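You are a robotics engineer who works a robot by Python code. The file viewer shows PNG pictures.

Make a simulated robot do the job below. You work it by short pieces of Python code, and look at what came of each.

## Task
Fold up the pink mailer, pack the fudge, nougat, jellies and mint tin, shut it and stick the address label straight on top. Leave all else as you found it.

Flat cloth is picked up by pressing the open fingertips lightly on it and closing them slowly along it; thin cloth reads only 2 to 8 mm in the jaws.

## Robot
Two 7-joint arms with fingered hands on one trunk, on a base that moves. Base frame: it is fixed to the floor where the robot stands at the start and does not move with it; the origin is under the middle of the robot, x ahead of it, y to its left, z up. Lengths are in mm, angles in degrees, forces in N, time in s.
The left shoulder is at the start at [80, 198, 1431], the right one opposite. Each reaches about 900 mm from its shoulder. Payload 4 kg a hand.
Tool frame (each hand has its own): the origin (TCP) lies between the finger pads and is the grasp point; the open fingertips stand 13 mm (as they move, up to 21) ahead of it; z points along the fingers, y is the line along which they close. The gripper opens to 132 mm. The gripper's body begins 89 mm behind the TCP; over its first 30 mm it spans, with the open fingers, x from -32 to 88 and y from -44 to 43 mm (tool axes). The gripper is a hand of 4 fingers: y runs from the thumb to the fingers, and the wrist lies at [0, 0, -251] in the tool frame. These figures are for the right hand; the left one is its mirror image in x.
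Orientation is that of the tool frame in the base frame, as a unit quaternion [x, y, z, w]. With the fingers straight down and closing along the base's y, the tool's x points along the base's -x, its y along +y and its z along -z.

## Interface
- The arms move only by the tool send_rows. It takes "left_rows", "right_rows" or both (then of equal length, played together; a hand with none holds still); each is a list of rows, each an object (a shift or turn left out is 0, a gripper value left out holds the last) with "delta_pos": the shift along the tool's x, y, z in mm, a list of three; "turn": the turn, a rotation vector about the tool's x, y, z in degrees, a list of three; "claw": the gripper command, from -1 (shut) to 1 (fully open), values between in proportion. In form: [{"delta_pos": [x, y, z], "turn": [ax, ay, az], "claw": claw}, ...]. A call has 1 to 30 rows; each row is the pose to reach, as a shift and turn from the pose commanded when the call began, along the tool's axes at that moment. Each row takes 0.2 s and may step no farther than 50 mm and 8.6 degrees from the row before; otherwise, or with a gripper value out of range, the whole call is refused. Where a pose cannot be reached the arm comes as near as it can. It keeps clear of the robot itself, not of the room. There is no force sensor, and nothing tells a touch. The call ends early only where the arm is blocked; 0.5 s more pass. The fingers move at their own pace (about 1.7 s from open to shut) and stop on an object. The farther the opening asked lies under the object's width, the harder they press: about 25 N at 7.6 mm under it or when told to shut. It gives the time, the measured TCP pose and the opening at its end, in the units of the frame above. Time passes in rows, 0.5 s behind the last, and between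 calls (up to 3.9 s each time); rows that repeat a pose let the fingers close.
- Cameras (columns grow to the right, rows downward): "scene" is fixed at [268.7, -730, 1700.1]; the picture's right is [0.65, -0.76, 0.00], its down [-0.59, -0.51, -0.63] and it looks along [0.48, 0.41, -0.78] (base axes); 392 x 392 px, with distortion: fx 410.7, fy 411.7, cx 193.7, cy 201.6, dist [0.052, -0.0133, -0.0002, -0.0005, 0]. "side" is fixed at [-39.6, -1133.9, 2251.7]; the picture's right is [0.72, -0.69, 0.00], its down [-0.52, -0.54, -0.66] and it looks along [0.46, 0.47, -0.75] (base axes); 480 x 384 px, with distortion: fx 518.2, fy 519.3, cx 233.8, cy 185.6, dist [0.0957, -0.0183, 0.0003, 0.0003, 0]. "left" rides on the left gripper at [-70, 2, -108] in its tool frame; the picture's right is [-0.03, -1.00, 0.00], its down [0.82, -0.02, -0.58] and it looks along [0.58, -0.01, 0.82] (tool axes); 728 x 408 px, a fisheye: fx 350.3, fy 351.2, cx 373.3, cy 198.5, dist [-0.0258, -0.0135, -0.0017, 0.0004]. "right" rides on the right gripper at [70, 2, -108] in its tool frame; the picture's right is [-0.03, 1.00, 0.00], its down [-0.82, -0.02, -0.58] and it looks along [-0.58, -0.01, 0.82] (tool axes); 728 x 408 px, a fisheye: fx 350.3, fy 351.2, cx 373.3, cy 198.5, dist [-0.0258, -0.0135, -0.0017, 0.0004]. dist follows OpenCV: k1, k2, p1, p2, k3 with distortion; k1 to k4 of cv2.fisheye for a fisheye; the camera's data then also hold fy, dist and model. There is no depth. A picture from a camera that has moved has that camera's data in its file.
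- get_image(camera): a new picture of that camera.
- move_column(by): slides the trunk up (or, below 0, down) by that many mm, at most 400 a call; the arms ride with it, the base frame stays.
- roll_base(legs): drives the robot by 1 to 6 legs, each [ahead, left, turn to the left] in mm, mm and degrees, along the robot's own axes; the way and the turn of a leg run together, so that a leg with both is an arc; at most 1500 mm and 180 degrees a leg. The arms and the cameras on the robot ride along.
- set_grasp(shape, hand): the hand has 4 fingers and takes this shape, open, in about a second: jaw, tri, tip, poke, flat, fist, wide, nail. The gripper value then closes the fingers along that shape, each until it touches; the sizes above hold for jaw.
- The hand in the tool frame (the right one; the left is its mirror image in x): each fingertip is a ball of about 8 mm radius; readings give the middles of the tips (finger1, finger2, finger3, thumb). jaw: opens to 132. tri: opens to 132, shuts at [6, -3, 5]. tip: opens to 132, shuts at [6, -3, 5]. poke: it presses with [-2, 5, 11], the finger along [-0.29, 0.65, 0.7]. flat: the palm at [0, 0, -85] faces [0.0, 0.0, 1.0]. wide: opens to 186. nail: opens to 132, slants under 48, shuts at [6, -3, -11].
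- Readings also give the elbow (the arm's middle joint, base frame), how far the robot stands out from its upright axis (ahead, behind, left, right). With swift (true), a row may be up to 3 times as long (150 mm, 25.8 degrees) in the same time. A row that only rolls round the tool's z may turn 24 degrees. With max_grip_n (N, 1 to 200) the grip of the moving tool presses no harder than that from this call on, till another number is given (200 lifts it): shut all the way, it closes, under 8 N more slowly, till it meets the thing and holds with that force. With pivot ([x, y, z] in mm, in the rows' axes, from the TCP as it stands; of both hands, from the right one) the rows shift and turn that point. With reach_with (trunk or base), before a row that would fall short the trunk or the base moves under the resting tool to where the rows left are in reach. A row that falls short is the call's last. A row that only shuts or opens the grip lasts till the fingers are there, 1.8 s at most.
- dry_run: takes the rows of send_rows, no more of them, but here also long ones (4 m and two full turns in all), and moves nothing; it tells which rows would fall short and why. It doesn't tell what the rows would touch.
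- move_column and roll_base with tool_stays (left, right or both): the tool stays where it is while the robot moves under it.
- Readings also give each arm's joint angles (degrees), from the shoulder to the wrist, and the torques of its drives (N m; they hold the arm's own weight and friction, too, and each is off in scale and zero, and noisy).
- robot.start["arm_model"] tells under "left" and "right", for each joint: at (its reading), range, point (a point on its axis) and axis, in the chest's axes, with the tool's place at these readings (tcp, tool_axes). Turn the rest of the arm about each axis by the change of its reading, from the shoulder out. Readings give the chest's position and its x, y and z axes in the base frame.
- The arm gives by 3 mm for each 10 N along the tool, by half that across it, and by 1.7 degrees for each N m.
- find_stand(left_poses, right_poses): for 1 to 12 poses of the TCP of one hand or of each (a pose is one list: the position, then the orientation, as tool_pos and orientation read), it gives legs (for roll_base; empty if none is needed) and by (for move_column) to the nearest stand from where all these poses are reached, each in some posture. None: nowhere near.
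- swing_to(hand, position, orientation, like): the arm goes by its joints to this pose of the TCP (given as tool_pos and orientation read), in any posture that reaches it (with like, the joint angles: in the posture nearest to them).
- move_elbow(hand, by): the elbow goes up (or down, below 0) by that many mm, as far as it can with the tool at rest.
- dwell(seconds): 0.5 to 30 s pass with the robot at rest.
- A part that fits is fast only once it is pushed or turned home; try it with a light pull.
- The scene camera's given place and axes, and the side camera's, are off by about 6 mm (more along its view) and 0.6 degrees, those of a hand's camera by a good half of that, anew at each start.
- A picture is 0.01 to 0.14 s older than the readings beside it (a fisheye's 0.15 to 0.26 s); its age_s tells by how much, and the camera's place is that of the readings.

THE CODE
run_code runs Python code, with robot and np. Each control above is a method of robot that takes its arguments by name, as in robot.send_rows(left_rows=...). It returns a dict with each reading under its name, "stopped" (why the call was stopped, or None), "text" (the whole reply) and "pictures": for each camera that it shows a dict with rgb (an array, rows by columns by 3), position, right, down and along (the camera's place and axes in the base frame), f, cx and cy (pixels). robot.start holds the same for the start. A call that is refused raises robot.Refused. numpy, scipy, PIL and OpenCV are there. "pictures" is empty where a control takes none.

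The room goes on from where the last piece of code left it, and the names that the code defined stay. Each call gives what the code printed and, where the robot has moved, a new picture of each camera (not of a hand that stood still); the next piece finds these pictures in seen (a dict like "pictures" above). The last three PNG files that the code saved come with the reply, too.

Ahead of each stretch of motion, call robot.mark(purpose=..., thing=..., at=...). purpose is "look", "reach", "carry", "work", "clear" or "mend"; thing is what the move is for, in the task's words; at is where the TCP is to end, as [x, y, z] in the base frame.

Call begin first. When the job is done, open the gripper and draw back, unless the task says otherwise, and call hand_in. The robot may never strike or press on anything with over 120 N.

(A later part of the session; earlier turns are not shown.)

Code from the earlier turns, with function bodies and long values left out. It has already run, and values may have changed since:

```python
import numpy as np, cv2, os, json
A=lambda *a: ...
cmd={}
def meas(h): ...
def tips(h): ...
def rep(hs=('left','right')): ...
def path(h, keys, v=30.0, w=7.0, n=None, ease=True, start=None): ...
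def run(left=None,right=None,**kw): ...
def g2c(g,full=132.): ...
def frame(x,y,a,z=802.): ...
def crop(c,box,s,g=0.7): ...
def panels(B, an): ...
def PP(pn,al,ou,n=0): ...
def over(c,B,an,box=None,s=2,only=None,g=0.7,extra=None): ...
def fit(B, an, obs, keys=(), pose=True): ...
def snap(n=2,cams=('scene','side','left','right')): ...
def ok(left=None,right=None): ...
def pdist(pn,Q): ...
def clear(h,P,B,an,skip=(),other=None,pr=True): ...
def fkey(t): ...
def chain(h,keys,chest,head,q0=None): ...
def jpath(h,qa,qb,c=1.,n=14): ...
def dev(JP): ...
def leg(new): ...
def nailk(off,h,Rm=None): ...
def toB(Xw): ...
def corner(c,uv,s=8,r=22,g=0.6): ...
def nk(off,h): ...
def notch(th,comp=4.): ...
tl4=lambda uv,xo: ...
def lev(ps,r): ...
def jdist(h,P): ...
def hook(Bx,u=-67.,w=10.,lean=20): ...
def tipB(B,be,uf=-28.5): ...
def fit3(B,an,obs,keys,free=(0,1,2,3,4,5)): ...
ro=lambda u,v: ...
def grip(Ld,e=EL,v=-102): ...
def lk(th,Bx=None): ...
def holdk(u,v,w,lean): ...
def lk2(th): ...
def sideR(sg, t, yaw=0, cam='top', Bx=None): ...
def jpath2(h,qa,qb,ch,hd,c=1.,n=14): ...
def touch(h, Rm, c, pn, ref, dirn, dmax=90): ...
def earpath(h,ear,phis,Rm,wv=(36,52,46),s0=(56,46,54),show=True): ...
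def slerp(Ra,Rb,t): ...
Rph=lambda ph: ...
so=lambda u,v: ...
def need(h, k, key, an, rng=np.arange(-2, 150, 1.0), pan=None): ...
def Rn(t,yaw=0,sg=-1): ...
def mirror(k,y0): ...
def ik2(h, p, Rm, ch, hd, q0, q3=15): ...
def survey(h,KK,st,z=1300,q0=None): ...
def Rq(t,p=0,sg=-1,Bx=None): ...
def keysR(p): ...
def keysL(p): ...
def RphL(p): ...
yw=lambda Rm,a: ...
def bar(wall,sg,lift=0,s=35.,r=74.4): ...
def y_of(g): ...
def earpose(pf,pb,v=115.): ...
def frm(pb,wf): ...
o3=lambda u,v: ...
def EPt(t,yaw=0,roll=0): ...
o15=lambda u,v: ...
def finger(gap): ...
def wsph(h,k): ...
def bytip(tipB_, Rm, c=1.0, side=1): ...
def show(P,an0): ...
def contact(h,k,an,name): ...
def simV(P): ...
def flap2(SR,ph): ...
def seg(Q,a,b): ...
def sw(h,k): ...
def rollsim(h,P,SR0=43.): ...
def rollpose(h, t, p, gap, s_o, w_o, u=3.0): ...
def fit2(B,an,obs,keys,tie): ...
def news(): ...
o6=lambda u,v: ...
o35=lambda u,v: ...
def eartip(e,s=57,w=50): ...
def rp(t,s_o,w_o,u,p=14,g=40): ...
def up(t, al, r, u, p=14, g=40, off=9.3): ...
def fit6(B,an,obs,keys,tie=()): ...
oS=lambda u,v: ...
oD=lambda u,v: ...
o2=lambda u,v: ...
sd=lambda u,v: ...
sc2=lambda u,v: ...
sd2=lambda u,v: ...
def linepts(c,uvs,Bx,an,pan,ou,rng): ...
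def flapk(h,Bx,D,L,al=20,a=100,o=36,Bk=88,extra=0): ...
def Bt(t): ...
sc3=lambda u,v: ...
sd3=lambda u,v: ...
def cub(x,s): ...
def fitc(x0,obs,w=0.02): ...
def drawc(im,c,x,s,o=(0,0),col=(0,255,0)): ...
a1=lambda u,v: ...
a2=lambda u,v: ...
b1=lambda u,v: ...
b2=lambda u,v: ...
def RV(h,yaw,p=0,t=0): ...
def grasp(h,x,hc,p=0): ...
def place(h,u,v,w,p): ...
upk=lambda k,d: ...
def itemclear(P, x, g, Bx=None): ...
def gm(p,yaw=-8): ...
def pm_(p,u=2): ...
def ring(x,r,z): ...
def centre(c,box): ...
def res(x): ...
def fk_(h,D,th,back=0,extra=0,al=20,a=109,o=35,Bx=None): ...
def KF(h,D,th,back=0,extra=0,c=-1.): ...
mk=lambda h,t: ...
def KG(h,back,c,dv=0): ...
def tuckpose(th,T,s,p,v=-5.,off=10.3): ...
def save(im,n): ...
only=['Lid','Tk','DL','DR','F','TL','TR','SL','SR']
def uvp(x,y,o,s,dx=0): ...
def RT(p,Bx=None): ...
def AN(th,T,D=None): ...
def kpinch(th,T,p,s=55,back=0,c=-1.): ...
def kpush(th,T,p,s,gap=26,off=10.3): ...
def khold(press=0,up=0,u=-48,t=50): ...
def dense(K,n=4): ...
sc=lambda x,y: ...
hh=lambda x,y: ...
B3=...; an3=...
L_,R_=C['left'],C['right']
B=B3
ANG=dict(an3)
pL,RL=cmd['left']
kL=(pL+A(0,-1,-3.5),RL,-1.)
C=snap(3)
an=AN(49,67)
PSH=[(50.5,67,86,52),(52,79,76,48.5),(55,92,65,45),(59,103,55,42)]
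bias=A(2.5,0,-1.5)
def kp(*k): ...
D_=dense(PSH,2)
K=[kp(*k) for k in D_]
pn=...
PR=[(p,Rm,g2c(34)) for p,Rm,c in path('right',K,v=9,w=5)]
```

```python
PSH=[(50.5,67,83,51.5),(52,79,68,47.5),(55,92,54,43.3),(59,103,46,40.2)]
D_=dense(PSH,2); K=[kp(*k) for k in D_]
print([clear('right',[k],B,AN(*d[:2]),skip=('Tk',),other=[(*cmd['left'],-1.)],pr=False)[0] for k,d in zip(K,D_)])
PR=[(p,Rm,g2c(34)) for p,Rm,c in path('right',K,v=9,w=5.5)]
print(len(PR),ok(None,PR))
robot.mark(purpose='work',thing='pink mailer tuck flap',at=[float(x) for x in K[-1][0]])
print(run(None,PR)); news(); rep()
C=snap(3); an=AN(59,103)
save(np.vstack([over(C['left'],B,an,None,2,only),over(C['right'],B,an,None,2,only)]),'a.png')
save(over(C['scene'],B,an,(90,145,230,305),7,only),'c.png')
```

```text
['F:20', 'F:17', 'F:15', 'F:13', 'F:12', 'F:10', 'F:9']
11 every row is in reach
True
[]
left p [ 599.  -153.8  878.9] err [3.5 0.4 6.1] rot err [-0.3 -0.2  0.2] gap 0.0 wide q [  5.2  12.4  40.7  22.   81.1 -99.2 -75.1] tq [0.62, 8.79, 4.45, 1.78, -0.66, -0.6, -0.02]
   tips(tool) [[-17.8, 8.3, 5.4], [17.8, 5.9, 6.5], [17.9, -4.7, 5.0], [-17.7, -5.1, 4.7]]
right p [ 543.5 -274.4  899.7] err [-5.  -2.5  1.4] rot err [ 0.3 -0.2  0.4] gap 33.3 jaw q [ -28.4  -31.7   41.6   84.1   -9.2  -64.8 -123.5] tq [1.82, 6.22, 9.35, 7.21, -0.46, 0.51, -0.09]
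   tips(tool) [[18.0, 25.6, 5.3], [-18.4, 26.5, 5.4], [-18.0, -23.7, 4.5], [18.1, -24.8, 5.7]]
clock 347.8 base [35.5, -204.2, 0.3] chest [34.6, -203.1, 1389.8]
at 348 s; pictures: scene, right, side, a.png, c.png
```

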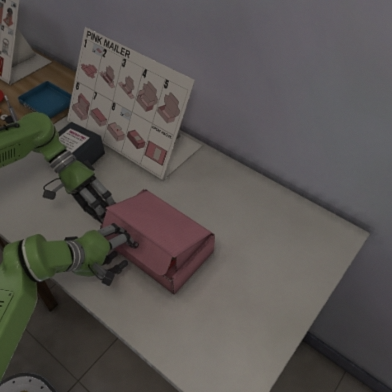

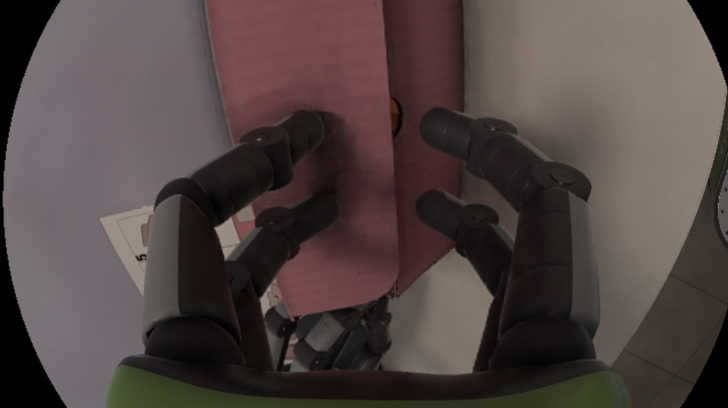

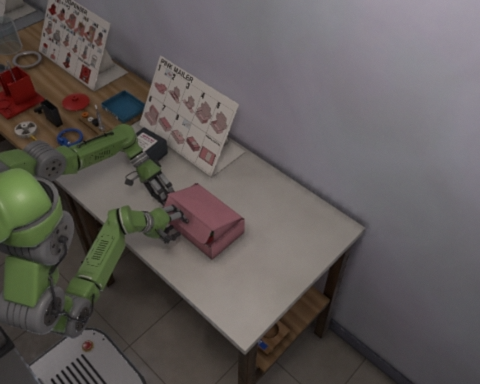

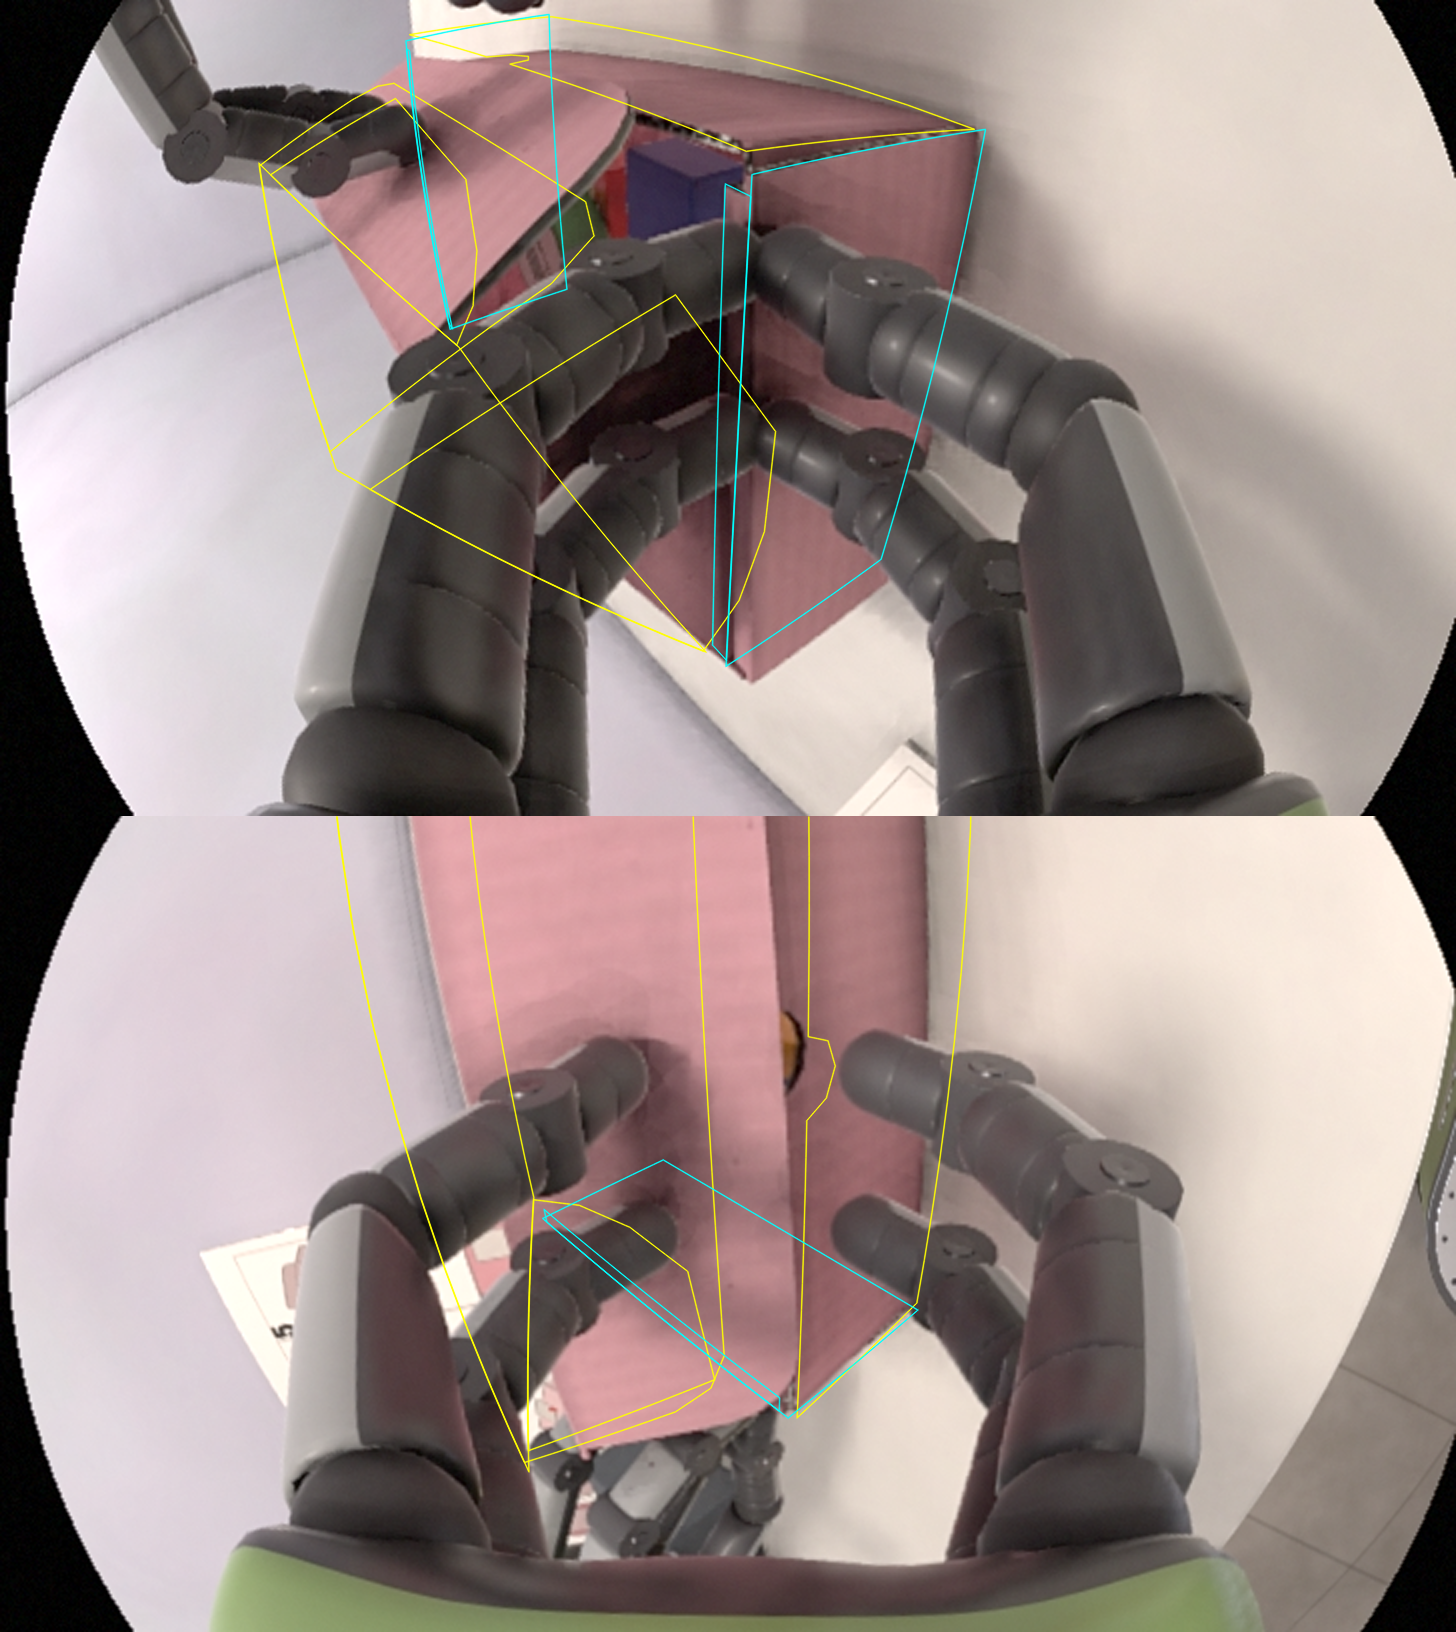

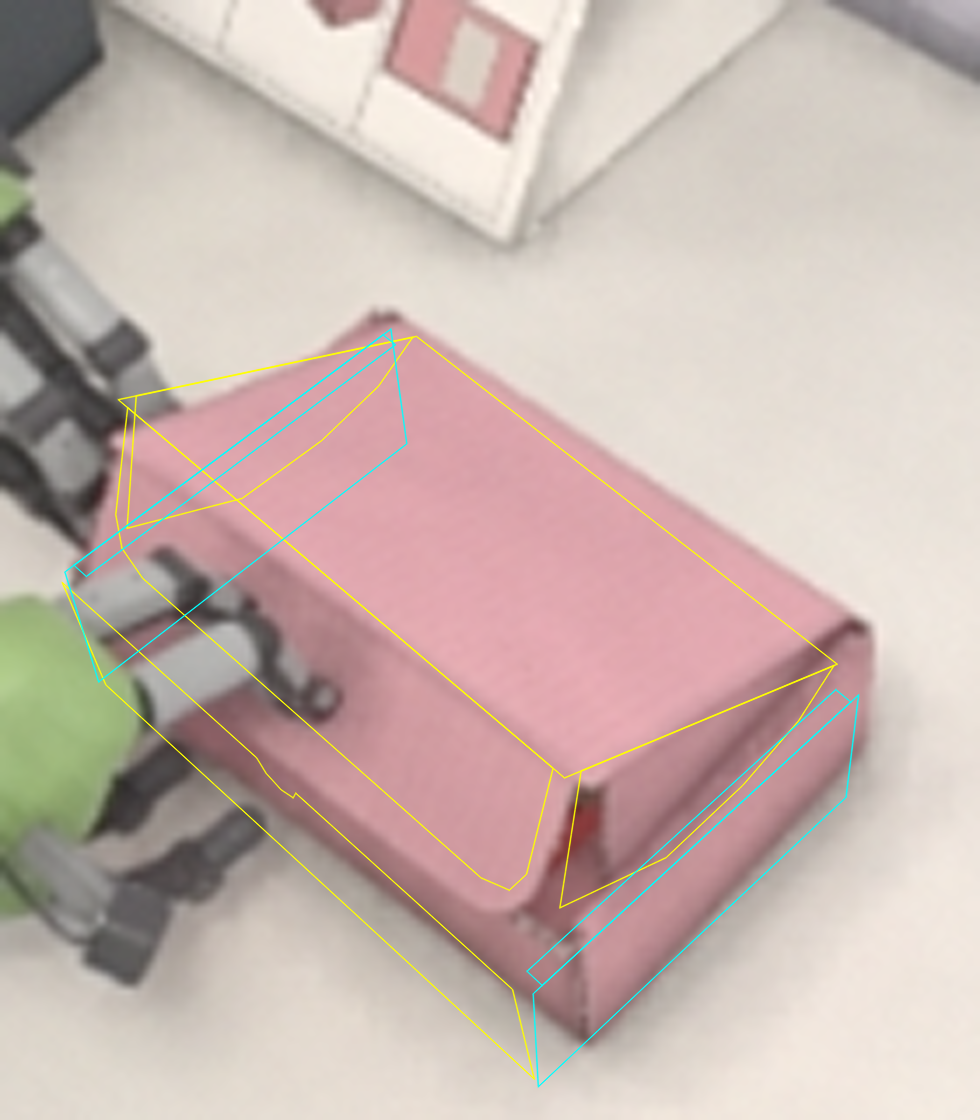

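```python
C=snap(8); L_,R_=C['left'],C['right']
obs=[(C['scene'],sc(590,1042),'SR',-77.5,0),(C['scene'],sc(862,742),'SR',77.5,0),(C['scene'],sc(868,630),'SR',77.5,71),(C['scene'],sc(590,786),'Lid',-107.5,148),(C['scene'],sc(114,440),'Lid',107.5,148),(C['scene'],sc(374,318),'SL',77.5,71),
(L_,hh(748,150),'F',115,70.5),(L_,hh(983,135),'SL',-77.5,0),(L_,hh(748,675),'SL',77.5,71),(L_,hh(552,54),'SR',-77.5,0),(R_,hh(799,1048),'F',0,60.5),(R_,hh(790,1410),'SL',-77.5,71)]
B4,an4=fit(frame(645,-279,2,801.8),AN(70,76),obs,('Lid','F','Bk'))
for it in range(3):
    ob=obs+linepts(R_,[hh(766,830),hh(776,1000),hh(788,1200)],B4,an4,'Tk',65,(-85,85))+linepts(L_,[hh(628,95)],B4,an4,'Tk',65,(80,86))+linepts(R_,[hh(416,830),hh(441,1000)],B4,an4,'Tk',0,(-100,100))+linepts(R_,[hh(922,830),hh(922,1000)],B4,an4,'F',0,(-100,100))
    B4,an4=fit(B4,an4,ob,('Lid','F','Bk','Tk'))
print('theta',an4['Lid']+an4['Bk']-90)
pn=panels(B4,an4); t_=pn['Tk']; print([np.round([(t-t_[0])@t_[1],(t-t_[0])@t_[2],(t-t_[0])@t_[3]],1) for t in tips('right')])
print(np.round((tips('left')-B4[0])@B4[1],1)); print(np.round((tips('right')-B4[0])@B4[1],1))
for nm,X in(('crease',PP(t_,0,0)),('tip',PP(t_,0,65)),('rim',PP(pn['F'],0,70.5)),('hinge',pn['Lid'][0])): print(nm,np.round((X-B4[0])@B4[1],1))
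save(np.vstack([over(C['left'],B4,an4,None,2,only),over(C['right'],B4,an4,None,2,only)]),'a.png')
save(over(C['scene'],B4,an4,(90,175,230,305),8,only),'c.png')
save(np.vstack([crop(L_,(240,20,400,120),9,0.6),crop(R_,(280,250,440,370),9,0.6)]),'b.png')
```

```text
fit [ 645.3 -280.4    1.5] {'Lid': 72.9, 'F': 85.3, 'Bk': 84.5} res [1.1 0.6 1.1 0.4 0.4 1.1 3.7 1.5 8.9 1.2 1.6 3.4]
fit [ 645.4 -280.5    1.4] {'Lid': 69.4, 'F': 85.0, 'Bk': 87.0, 'Tk': 81.5} res [1.2 0.6 1.2 0.7 0.9 1.1 3.4 1.4 8.9 1.2 2.1 3.7 1.3 1.3 1.8 3.1 1.  3.1 0.2 1.6]
fit [ 645.5 -280.3    1.5] {'Lid': 68.6, 'F': 85.1, 'Bk': 87.6, 'Tk': 82.7} res [1.1 0.6 1.1 0.9 1.2 1.1 3.3 1.2 9.2 1.1 1.9 3.6 1.3 0.4 0.7 2.1 0.1 2.8 0.1 1.5]
fit [ 645.4 -280.1    1.5] {'Lid': 67.8, 'F': 85.1, 'Bk': 88.4, 'Tk': 83.7} res [1.1 0.6 1.  1.1 1.5 1.2 3.1 1.  9.3 1.1 2.  3.6 1.2 0.4 0.8 1.6 0.2 2.4 0.1 1.5]
theta 66.10957158085421
[array([ -8.4,  78.4, -24. ]), array([ 28. ,  77.8, -21.9]), array([ 24.9,  28.9, -11. ]), array([-11.2,  29.6, -11.8])]
[[-61.  118.2  79.4]
 [-25.3 118.6  78. ]
 [-25.  126.6  70.8]
 [-60.5 127.3  69.6]]
[[-116.9   -8.4   75.7]
 [-114.8   28.    75.1]
 [ -80.8   24.9  112. ]
 [ -81.9  -11.2  111.8]]
crease [-56.8   0.  131.4]
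tip [-89.5   0.   75.2]
rim [-82.5  -0.   70.2]
hinge [78.5  0.  71.5]
at 348 s; pictures: a.png, c.png, b.png
```

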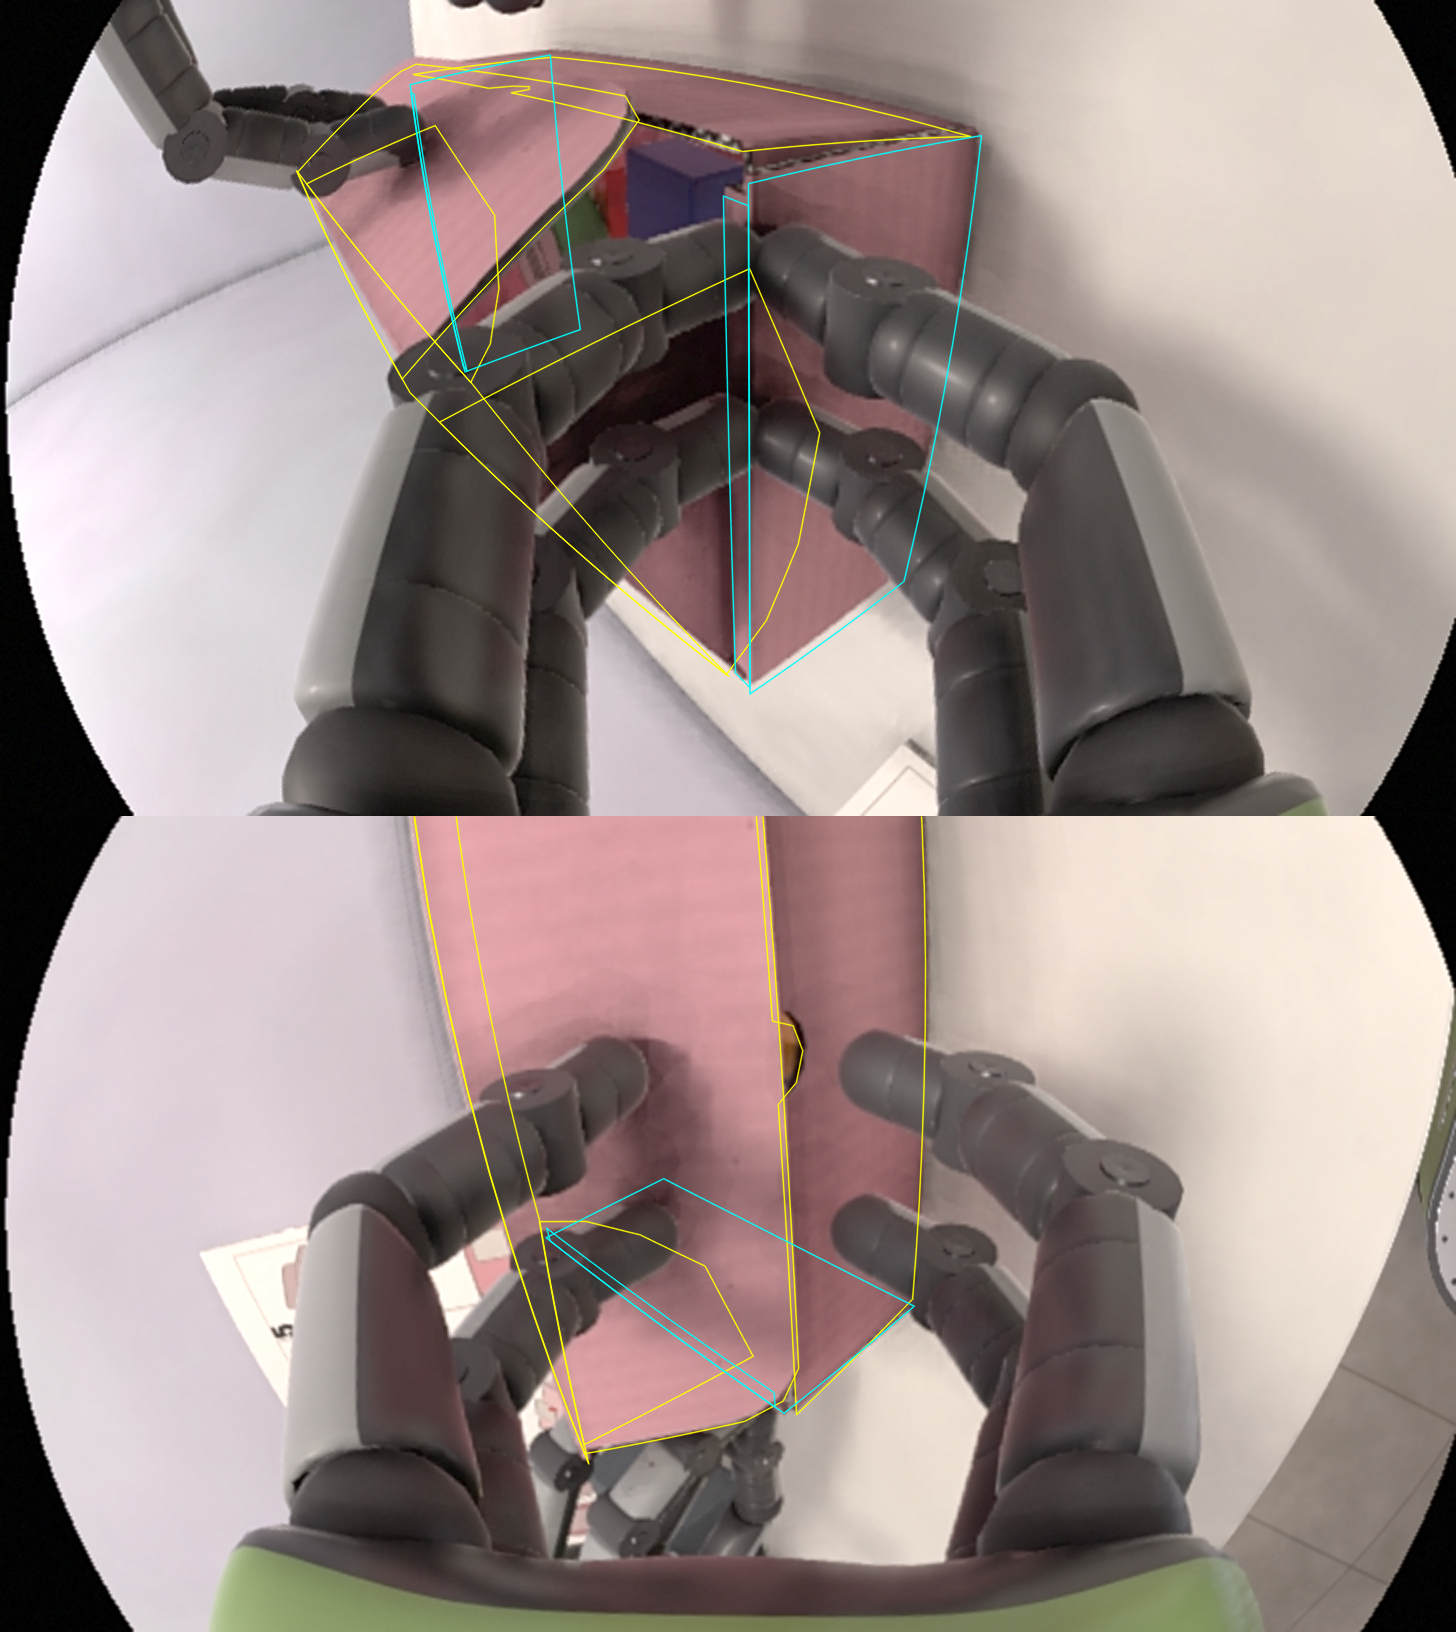

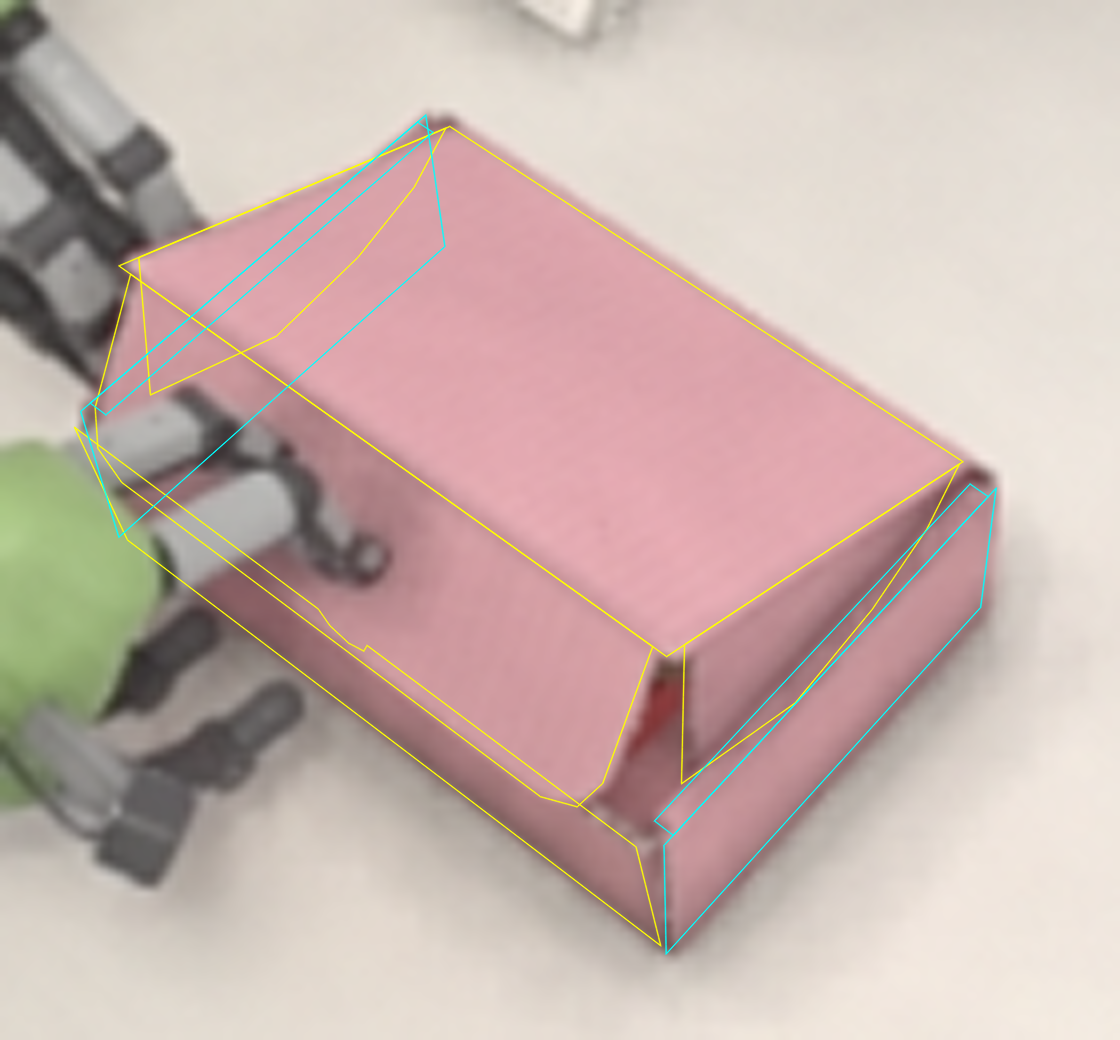

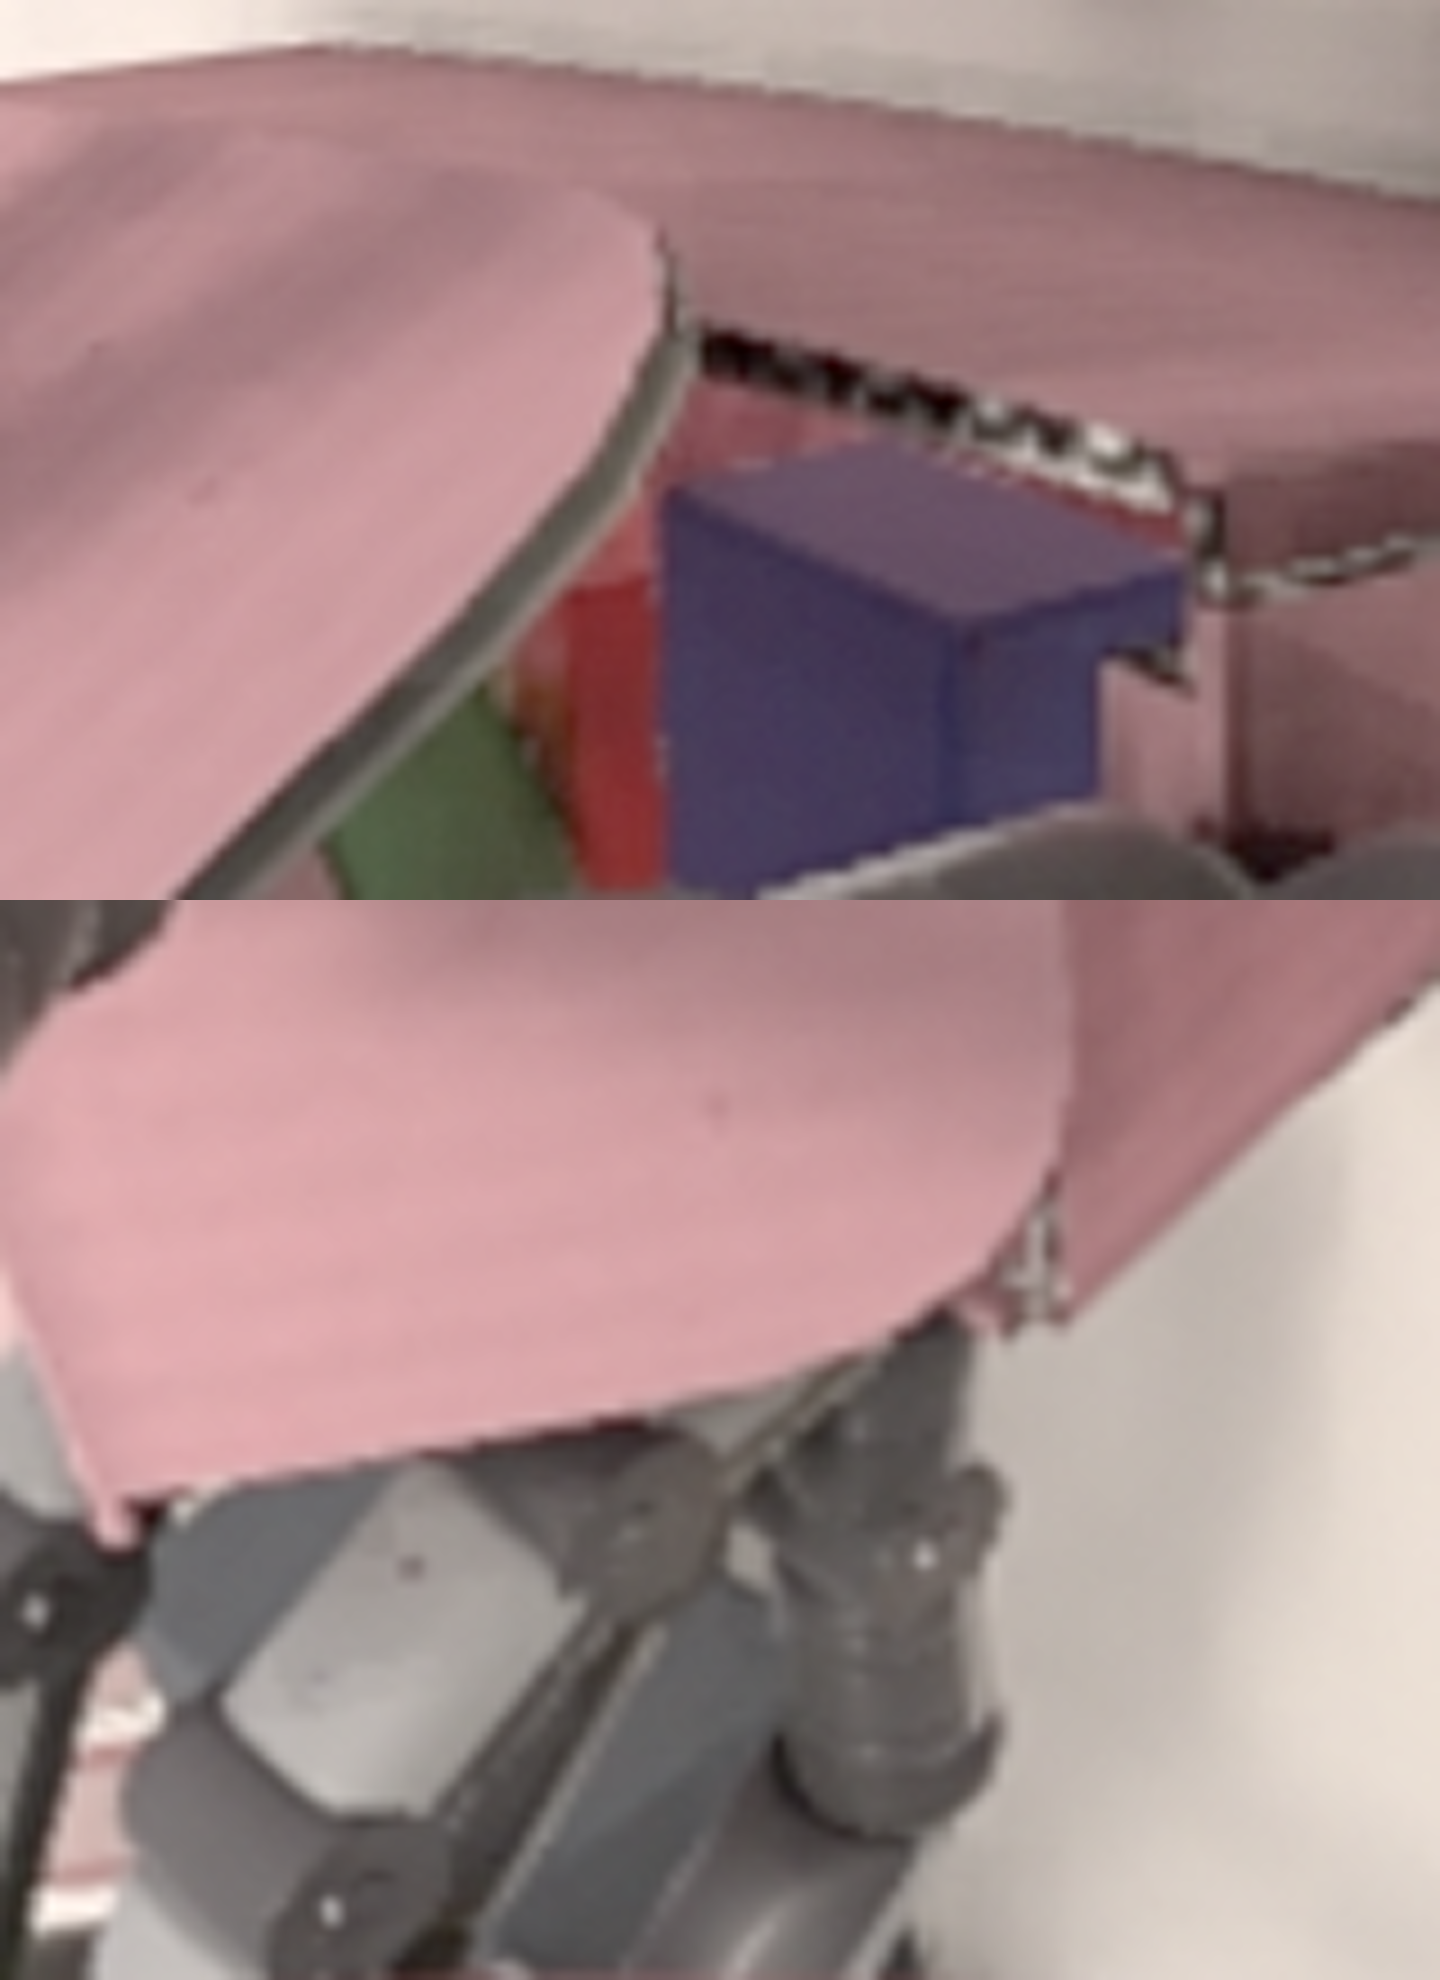

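```python
B=B4; ANG=dict(an4); ANG['Bk']=87.5; VT=7
def ball(th,T,s): return PP(panels(B,AN(th,T))['Tk'],VT,s,-10.8)
b0=ball(66.1,83.7,29.3); print(np.round(toB(b0),1))
p0,R0=cmd['right']; R1=RT(46)
t0=p0+R0@A(0,-25,5)
def kb(th,T,s,Rm=None,c=None):
    Rm=R1 if Rm is None else Rm
    return (t0+ball(th,T,s)-b0-Rm@A(0,-25,5),Rm,g2c(34))
K=[kb(63,85,29.3,slerp(R0,R1,0.5)),kb(61,92,28.3),kb(60.5,101,27.2)]
print([np.round(toB(k[0])-toB(p0),1) for k in K])
PR=[(p0,R0,g2c(34))]+path('right',K,v=4,w=3)
pL,RL=cmd['left']; kL=(pL+A(0,0,-4.5),RL,-1.)
robot.mark(purpose='mend',thing='pink mailer tuck flap',at=[float(x) for x in K[-1][0]])
print(len(PR),run([kL]*len(PR),PR,max_grip_n=50)); news(); rep()
C=snap(4); an=AN(60.5,101)
save(np.vstack([over(C['left'],B,an,None,2,only),over(C['right'],B,an,None,2,only)]),'a.png')
save(over(C['scene'],B,an,(90,175,230,305),8,only),'c.png')
```

```text
[-79.8   7.  111.5]
[array([ 2.8, -0.9,  8. ]), array([ 7.4, -1.7, 11.4]), array([11.6, -1.7, 10.4])]
7 True
[]
left p [ 599.  -154.8  878.3] err [ 3.5 -0.6 10. ] rot err [-0.5 -0.5  0.2] gap 0.0 wide q [  5.4  13.3  39.6  21.7  81.2 -98.8 -76. ] tq [0.35, 6.05, 3.05, 0.4, -1.54, -0.67, 0.02]
   tips(tool) [[-18.3, 9.5, 7.3], [17.8, 6.9, 6.5], [17.9, -4.7, 5.0], [-17.4, -4.0, 4.4]]
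right p [ 556.6 -276.2  910.4] err [-3.6 -2.9  1.7] rot err [-0.  -0.6 -0. ] gap 34.5 jaw q [ -24.6  -31.6   42.7   84.5   -3.8  -62.5 -134. ] tq [1.04, 5.53, 8.85, 6.9, -0.11, 0.77, -0.08]
   tips(tool) [[18.0, 25.6, 5.3], [-18.4, 26.5, 5.4], [-18.3, -25.2, 5.5], [18.1, -24.8, 5.7]]
clock 349.7 base [35.6, -204.3, 0.3] chest [33.3, -202.8, 1389.9]
at 350 s; pictures: scene, right, side, a.png, c.png
```

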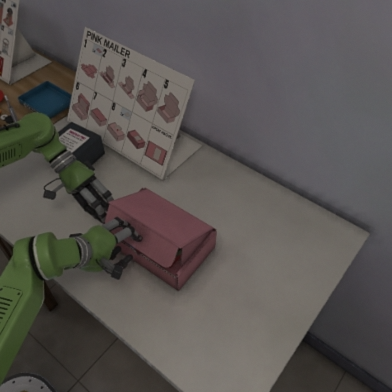

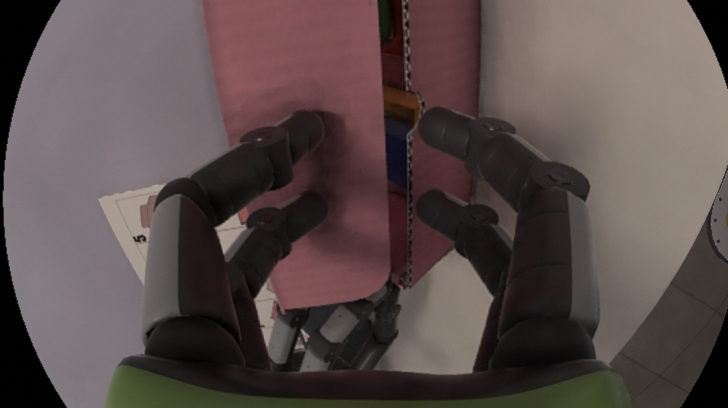

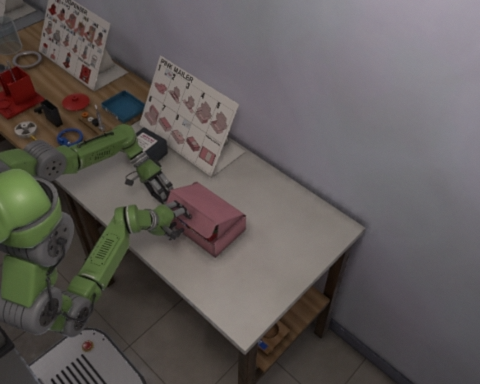

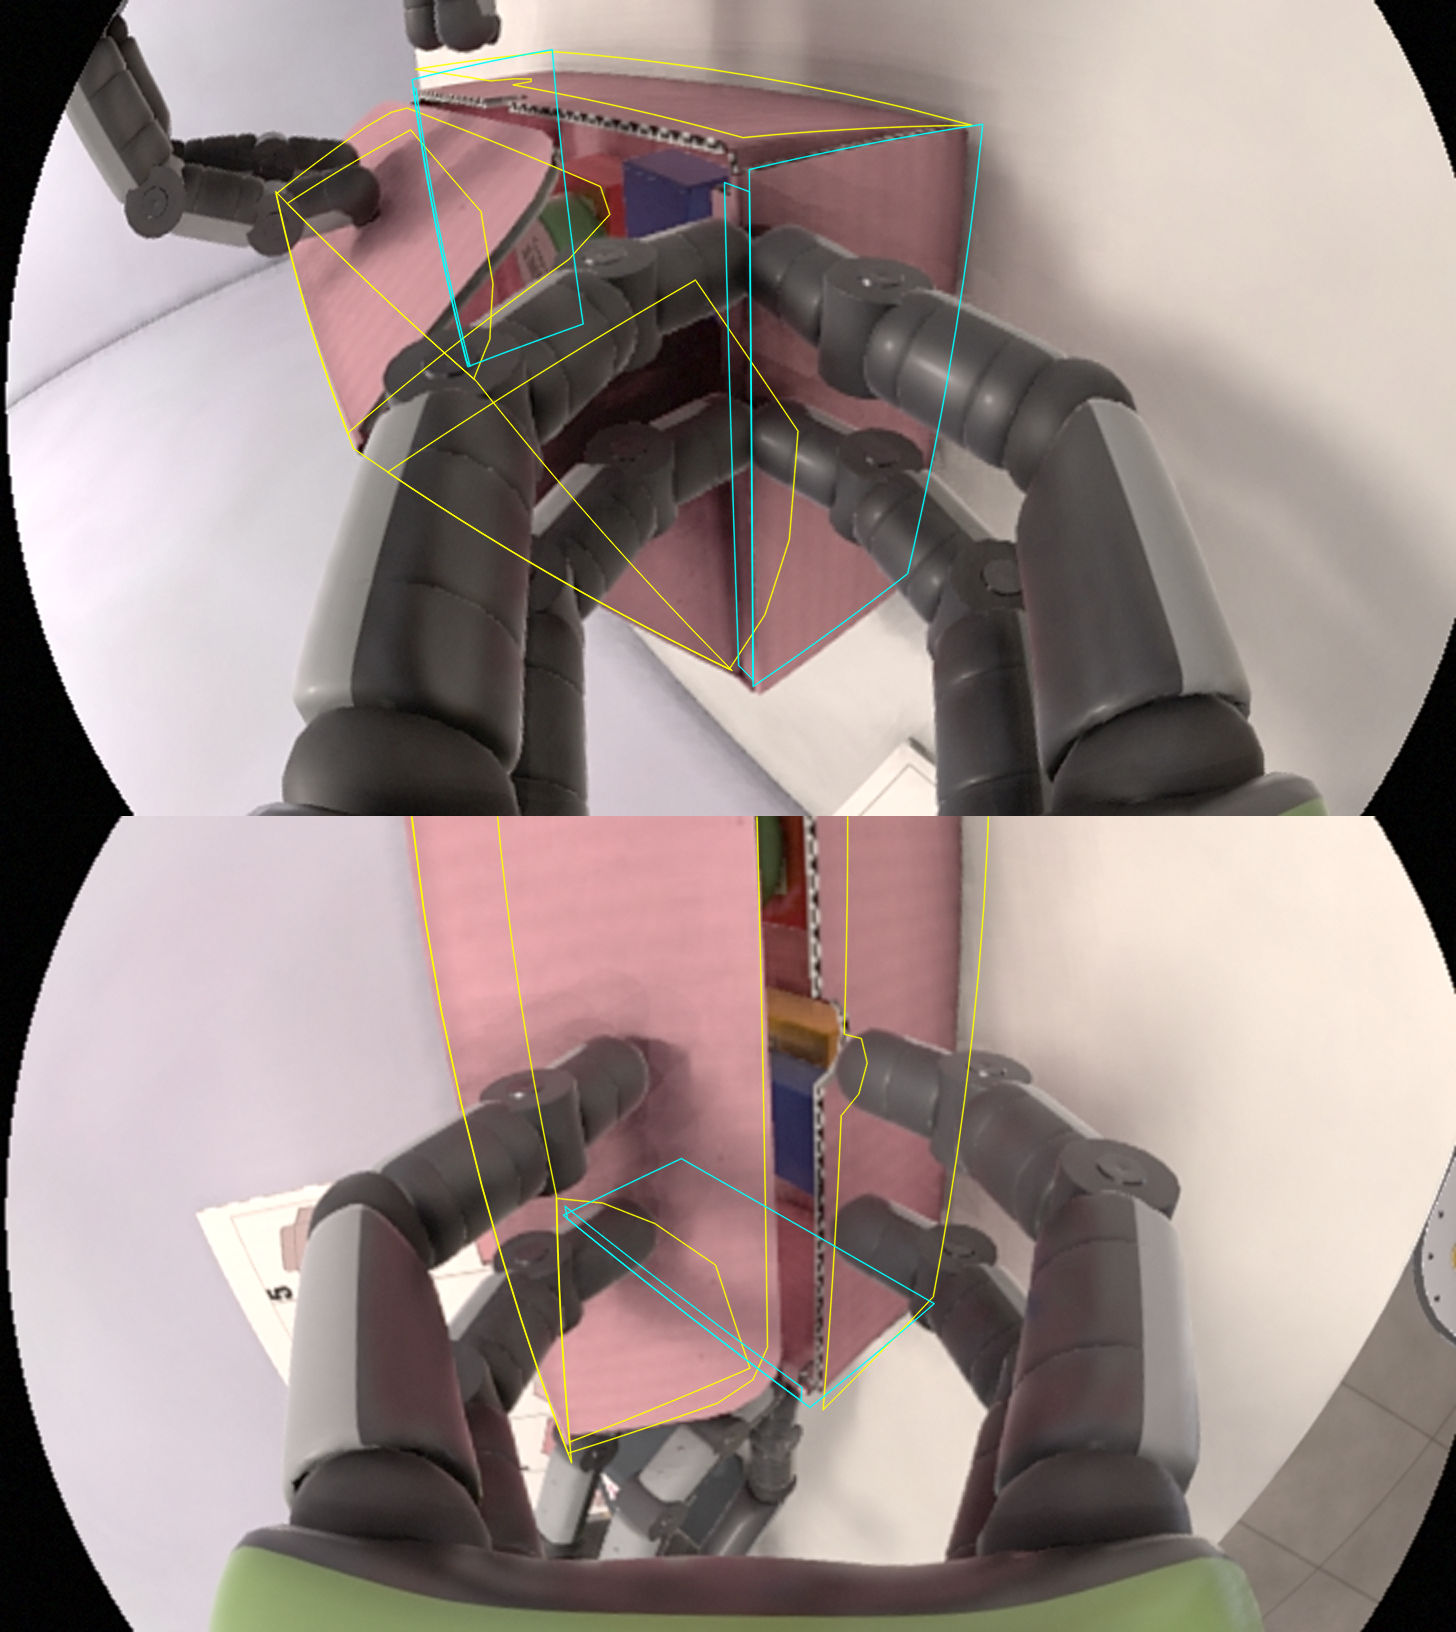

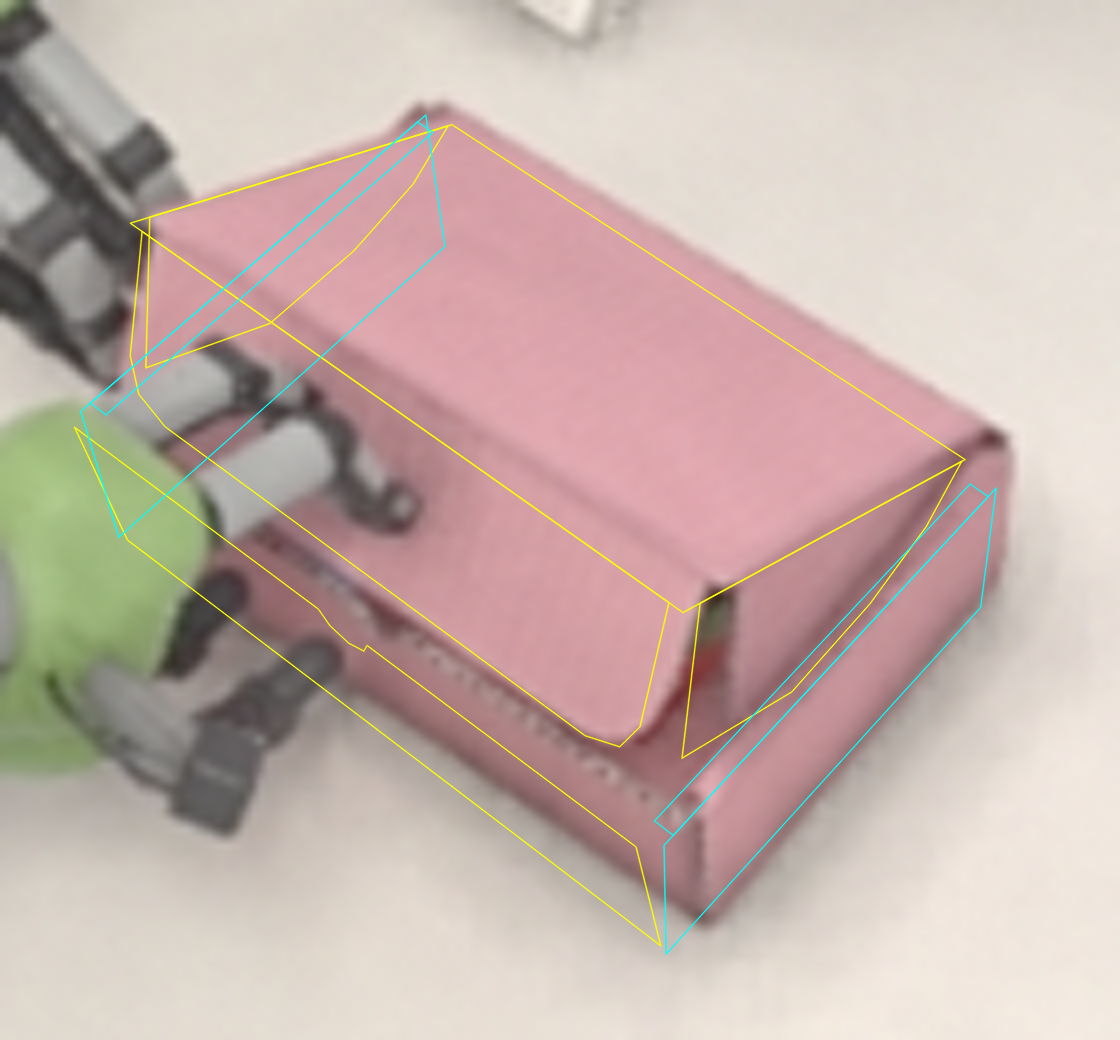

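```python
C=snap(8); L_,R_=C['left'],C['right']
s8=lambda x,y:uvp(x,y,(90,175),8)
obs=[(C['scene'],s8(708,922),'SR',-77.5,0),(C['scene'],s8(1002,572),'SR',77.5,0),(C['scene'],s8(1008,442),'SR',77.5,71),(C['scene'],s8(716,586),'Lid',-107.5,148),(C['scene'],s8(146,218),'Lid',107.5,148),(C['scene'],s8(420,106),'SL',77.5,71),
(L_,hh(735,152),'F',115,70.5),(L_,hh(978,126),'SL',-77.5,0),(L_,hh(756,688),'SL',77.5,71),(L_,hh(556,73),'SR',-77.5,0),(L_,hh(418,98),'F',-115,70.5),(L_,hh(356,446),'Lid',107.5,148),(R_,hh(812,998),'F',-10,70.5),(R_,hh(814,1085),'F',10,70.5),(R_,hh(812,1392),'F',115,70.5)]
B5,an5=fit(frame(652,-278,4.5,801.8),AN(61,88),obs,('Lid','F','Bk'))
for it in range(4):
    ob=obs+linepts(R_,[hh(757,830),hh(764,1000),hh(772,1200)],B5,an5,'Tk',65,(-85,85))+linepts(L_,[hh(553,140)],B5,an5,'Tk',65,(80,86))+linepts(R_,[hh(411,830),hh(436,1000)],B5,an5,'Tk',0,(-100,100))+linepts(R_,[hh(958,830),hh(954,1000)],B5,an5,'F',0,(-100,100))
    B5,an5=fit(B5,an5,ob,('Lid','F','Tk'))
def state(Bx,an_):
    print('theta',round(an_['Lid']+an_['Bk']-90,1),'T',round(an_['Tk'],1))
    pn=panels(Bx,an_); t_=pn['Tk']; print('tips on tuck',[np.round([(t-t_[0])@t_[1],(t-t_[0])@t_[2],(t-t_[0])@t_[3]],1) for t in tips('right')])
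    print('L',np.round((tips('left')-Bx[0])@Bx[1],1).tolist()); print('R',np.round((tips('right')-Bx[0])@Bx[1],1).tolist())
    for nm,X in(('crease',PP(t_,0,0)),('tip',PP(t_,0,65)),('tip out',PP(t_,0,65,-2.5)),('rim',PP(pn['F'],0,70.5)),('hinge',pn['Lid'][0])): print(nm,np.round((X-Bx[0])@Bx[1],1))
state(B5,an5)
save(np.vstack([over(C['left'],B5,an5,None,2,only),over(C['right'],B5,an5,None,2,only)]),'a.png')
save(over(C['scene'],B5,an5,(90,175,230,305),8,only),'c.png')
```

```text
fit [ 652.6 -281.     4.2] {'Lid': 63.4, 'F': 86.6, 'Bk': 87.3} res [1.3 0.9 2.  0.7 0.9 0.5 5.2 6.4 2.8 3.  1.  0.1 2.7 0.4 1.6]
fit [ 652.8 -281.1    4.1] {'Lid': 63.8, 'F': 86.3, 'Tk': 87.7} res [1.3 0.9 2.  0.9 1.1 0.6 5.1 6.4 2.9 3.  1.  2.1 2.9 0.4 1.5 1.7 0.7 0.5 2.1 3.2 1.3 0.4 0.5]
fit [ 652.7 -281.2    4. ] {'Lid': 63.8, 'F': 86.3, 'Tk': 87.8} res [1.4 0.9 2.1 1.  1.2 0.7 5.2 6.4 2.8 3.  1.1 2.3 2.9 0.4 1.4 1.5 0.4 0.6 1.3 2.8 1.  0.5 0.6]
fit [ 652.8 -281.2    4. ] {'Lid': 63.8, 'F': 86.3, 'Tk': 87.9} res [1.3 0.9 2.1 1.  1.2 0.7 5.1 6.4 2.8 3.  1.1 2.4 2.9 0.4 1.4 1.5 0.4 0.7 1.2 2.7 0.9 0.5 0.5]
fit [ 652.8 -281.1    4. ] {'Lid': 63.8, 'F': 86.3, 'Tk': 88.1} res [1.3 0.9 2.1 1.  1.2 0.7 5.1 6.4 2.8 3.  1.1 2.5 3.  0.4 1.4 1.5 0.3 0.8 1.  2.5 0.8 0.4 0.5]
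theta 61.2 T 88.1
tips on tuck [array([ -5.7,  79.4, -22.9]), array([ 30.7,  79.4, -21.6]), array([ 29. ,  29. , -10.2]), array([ -7.4,  30.3, -11.5])]
L [[-63.7, 119.0, 78.5], [-27.5, 119.5, 78.3], [-26.7, 128.0, 70.4], [-62.0, 129.8, 70.0]]
R [[-110.1, -5.7, 86.4], [-109.0, 30.7, 85.6], [-73.5, 29.0, 123.1], [-75.2, -7.4, 122.7]]
crease [-49.8  -0.  142.8]
tip [-83.1  -0.   87. ]
tip out [-85.2  -0.   88.3]
rim [-81.   -0.   70.4]
hinge [79.8 -0.  71.4]
at 350 s; pictures: a.png, c.png
```

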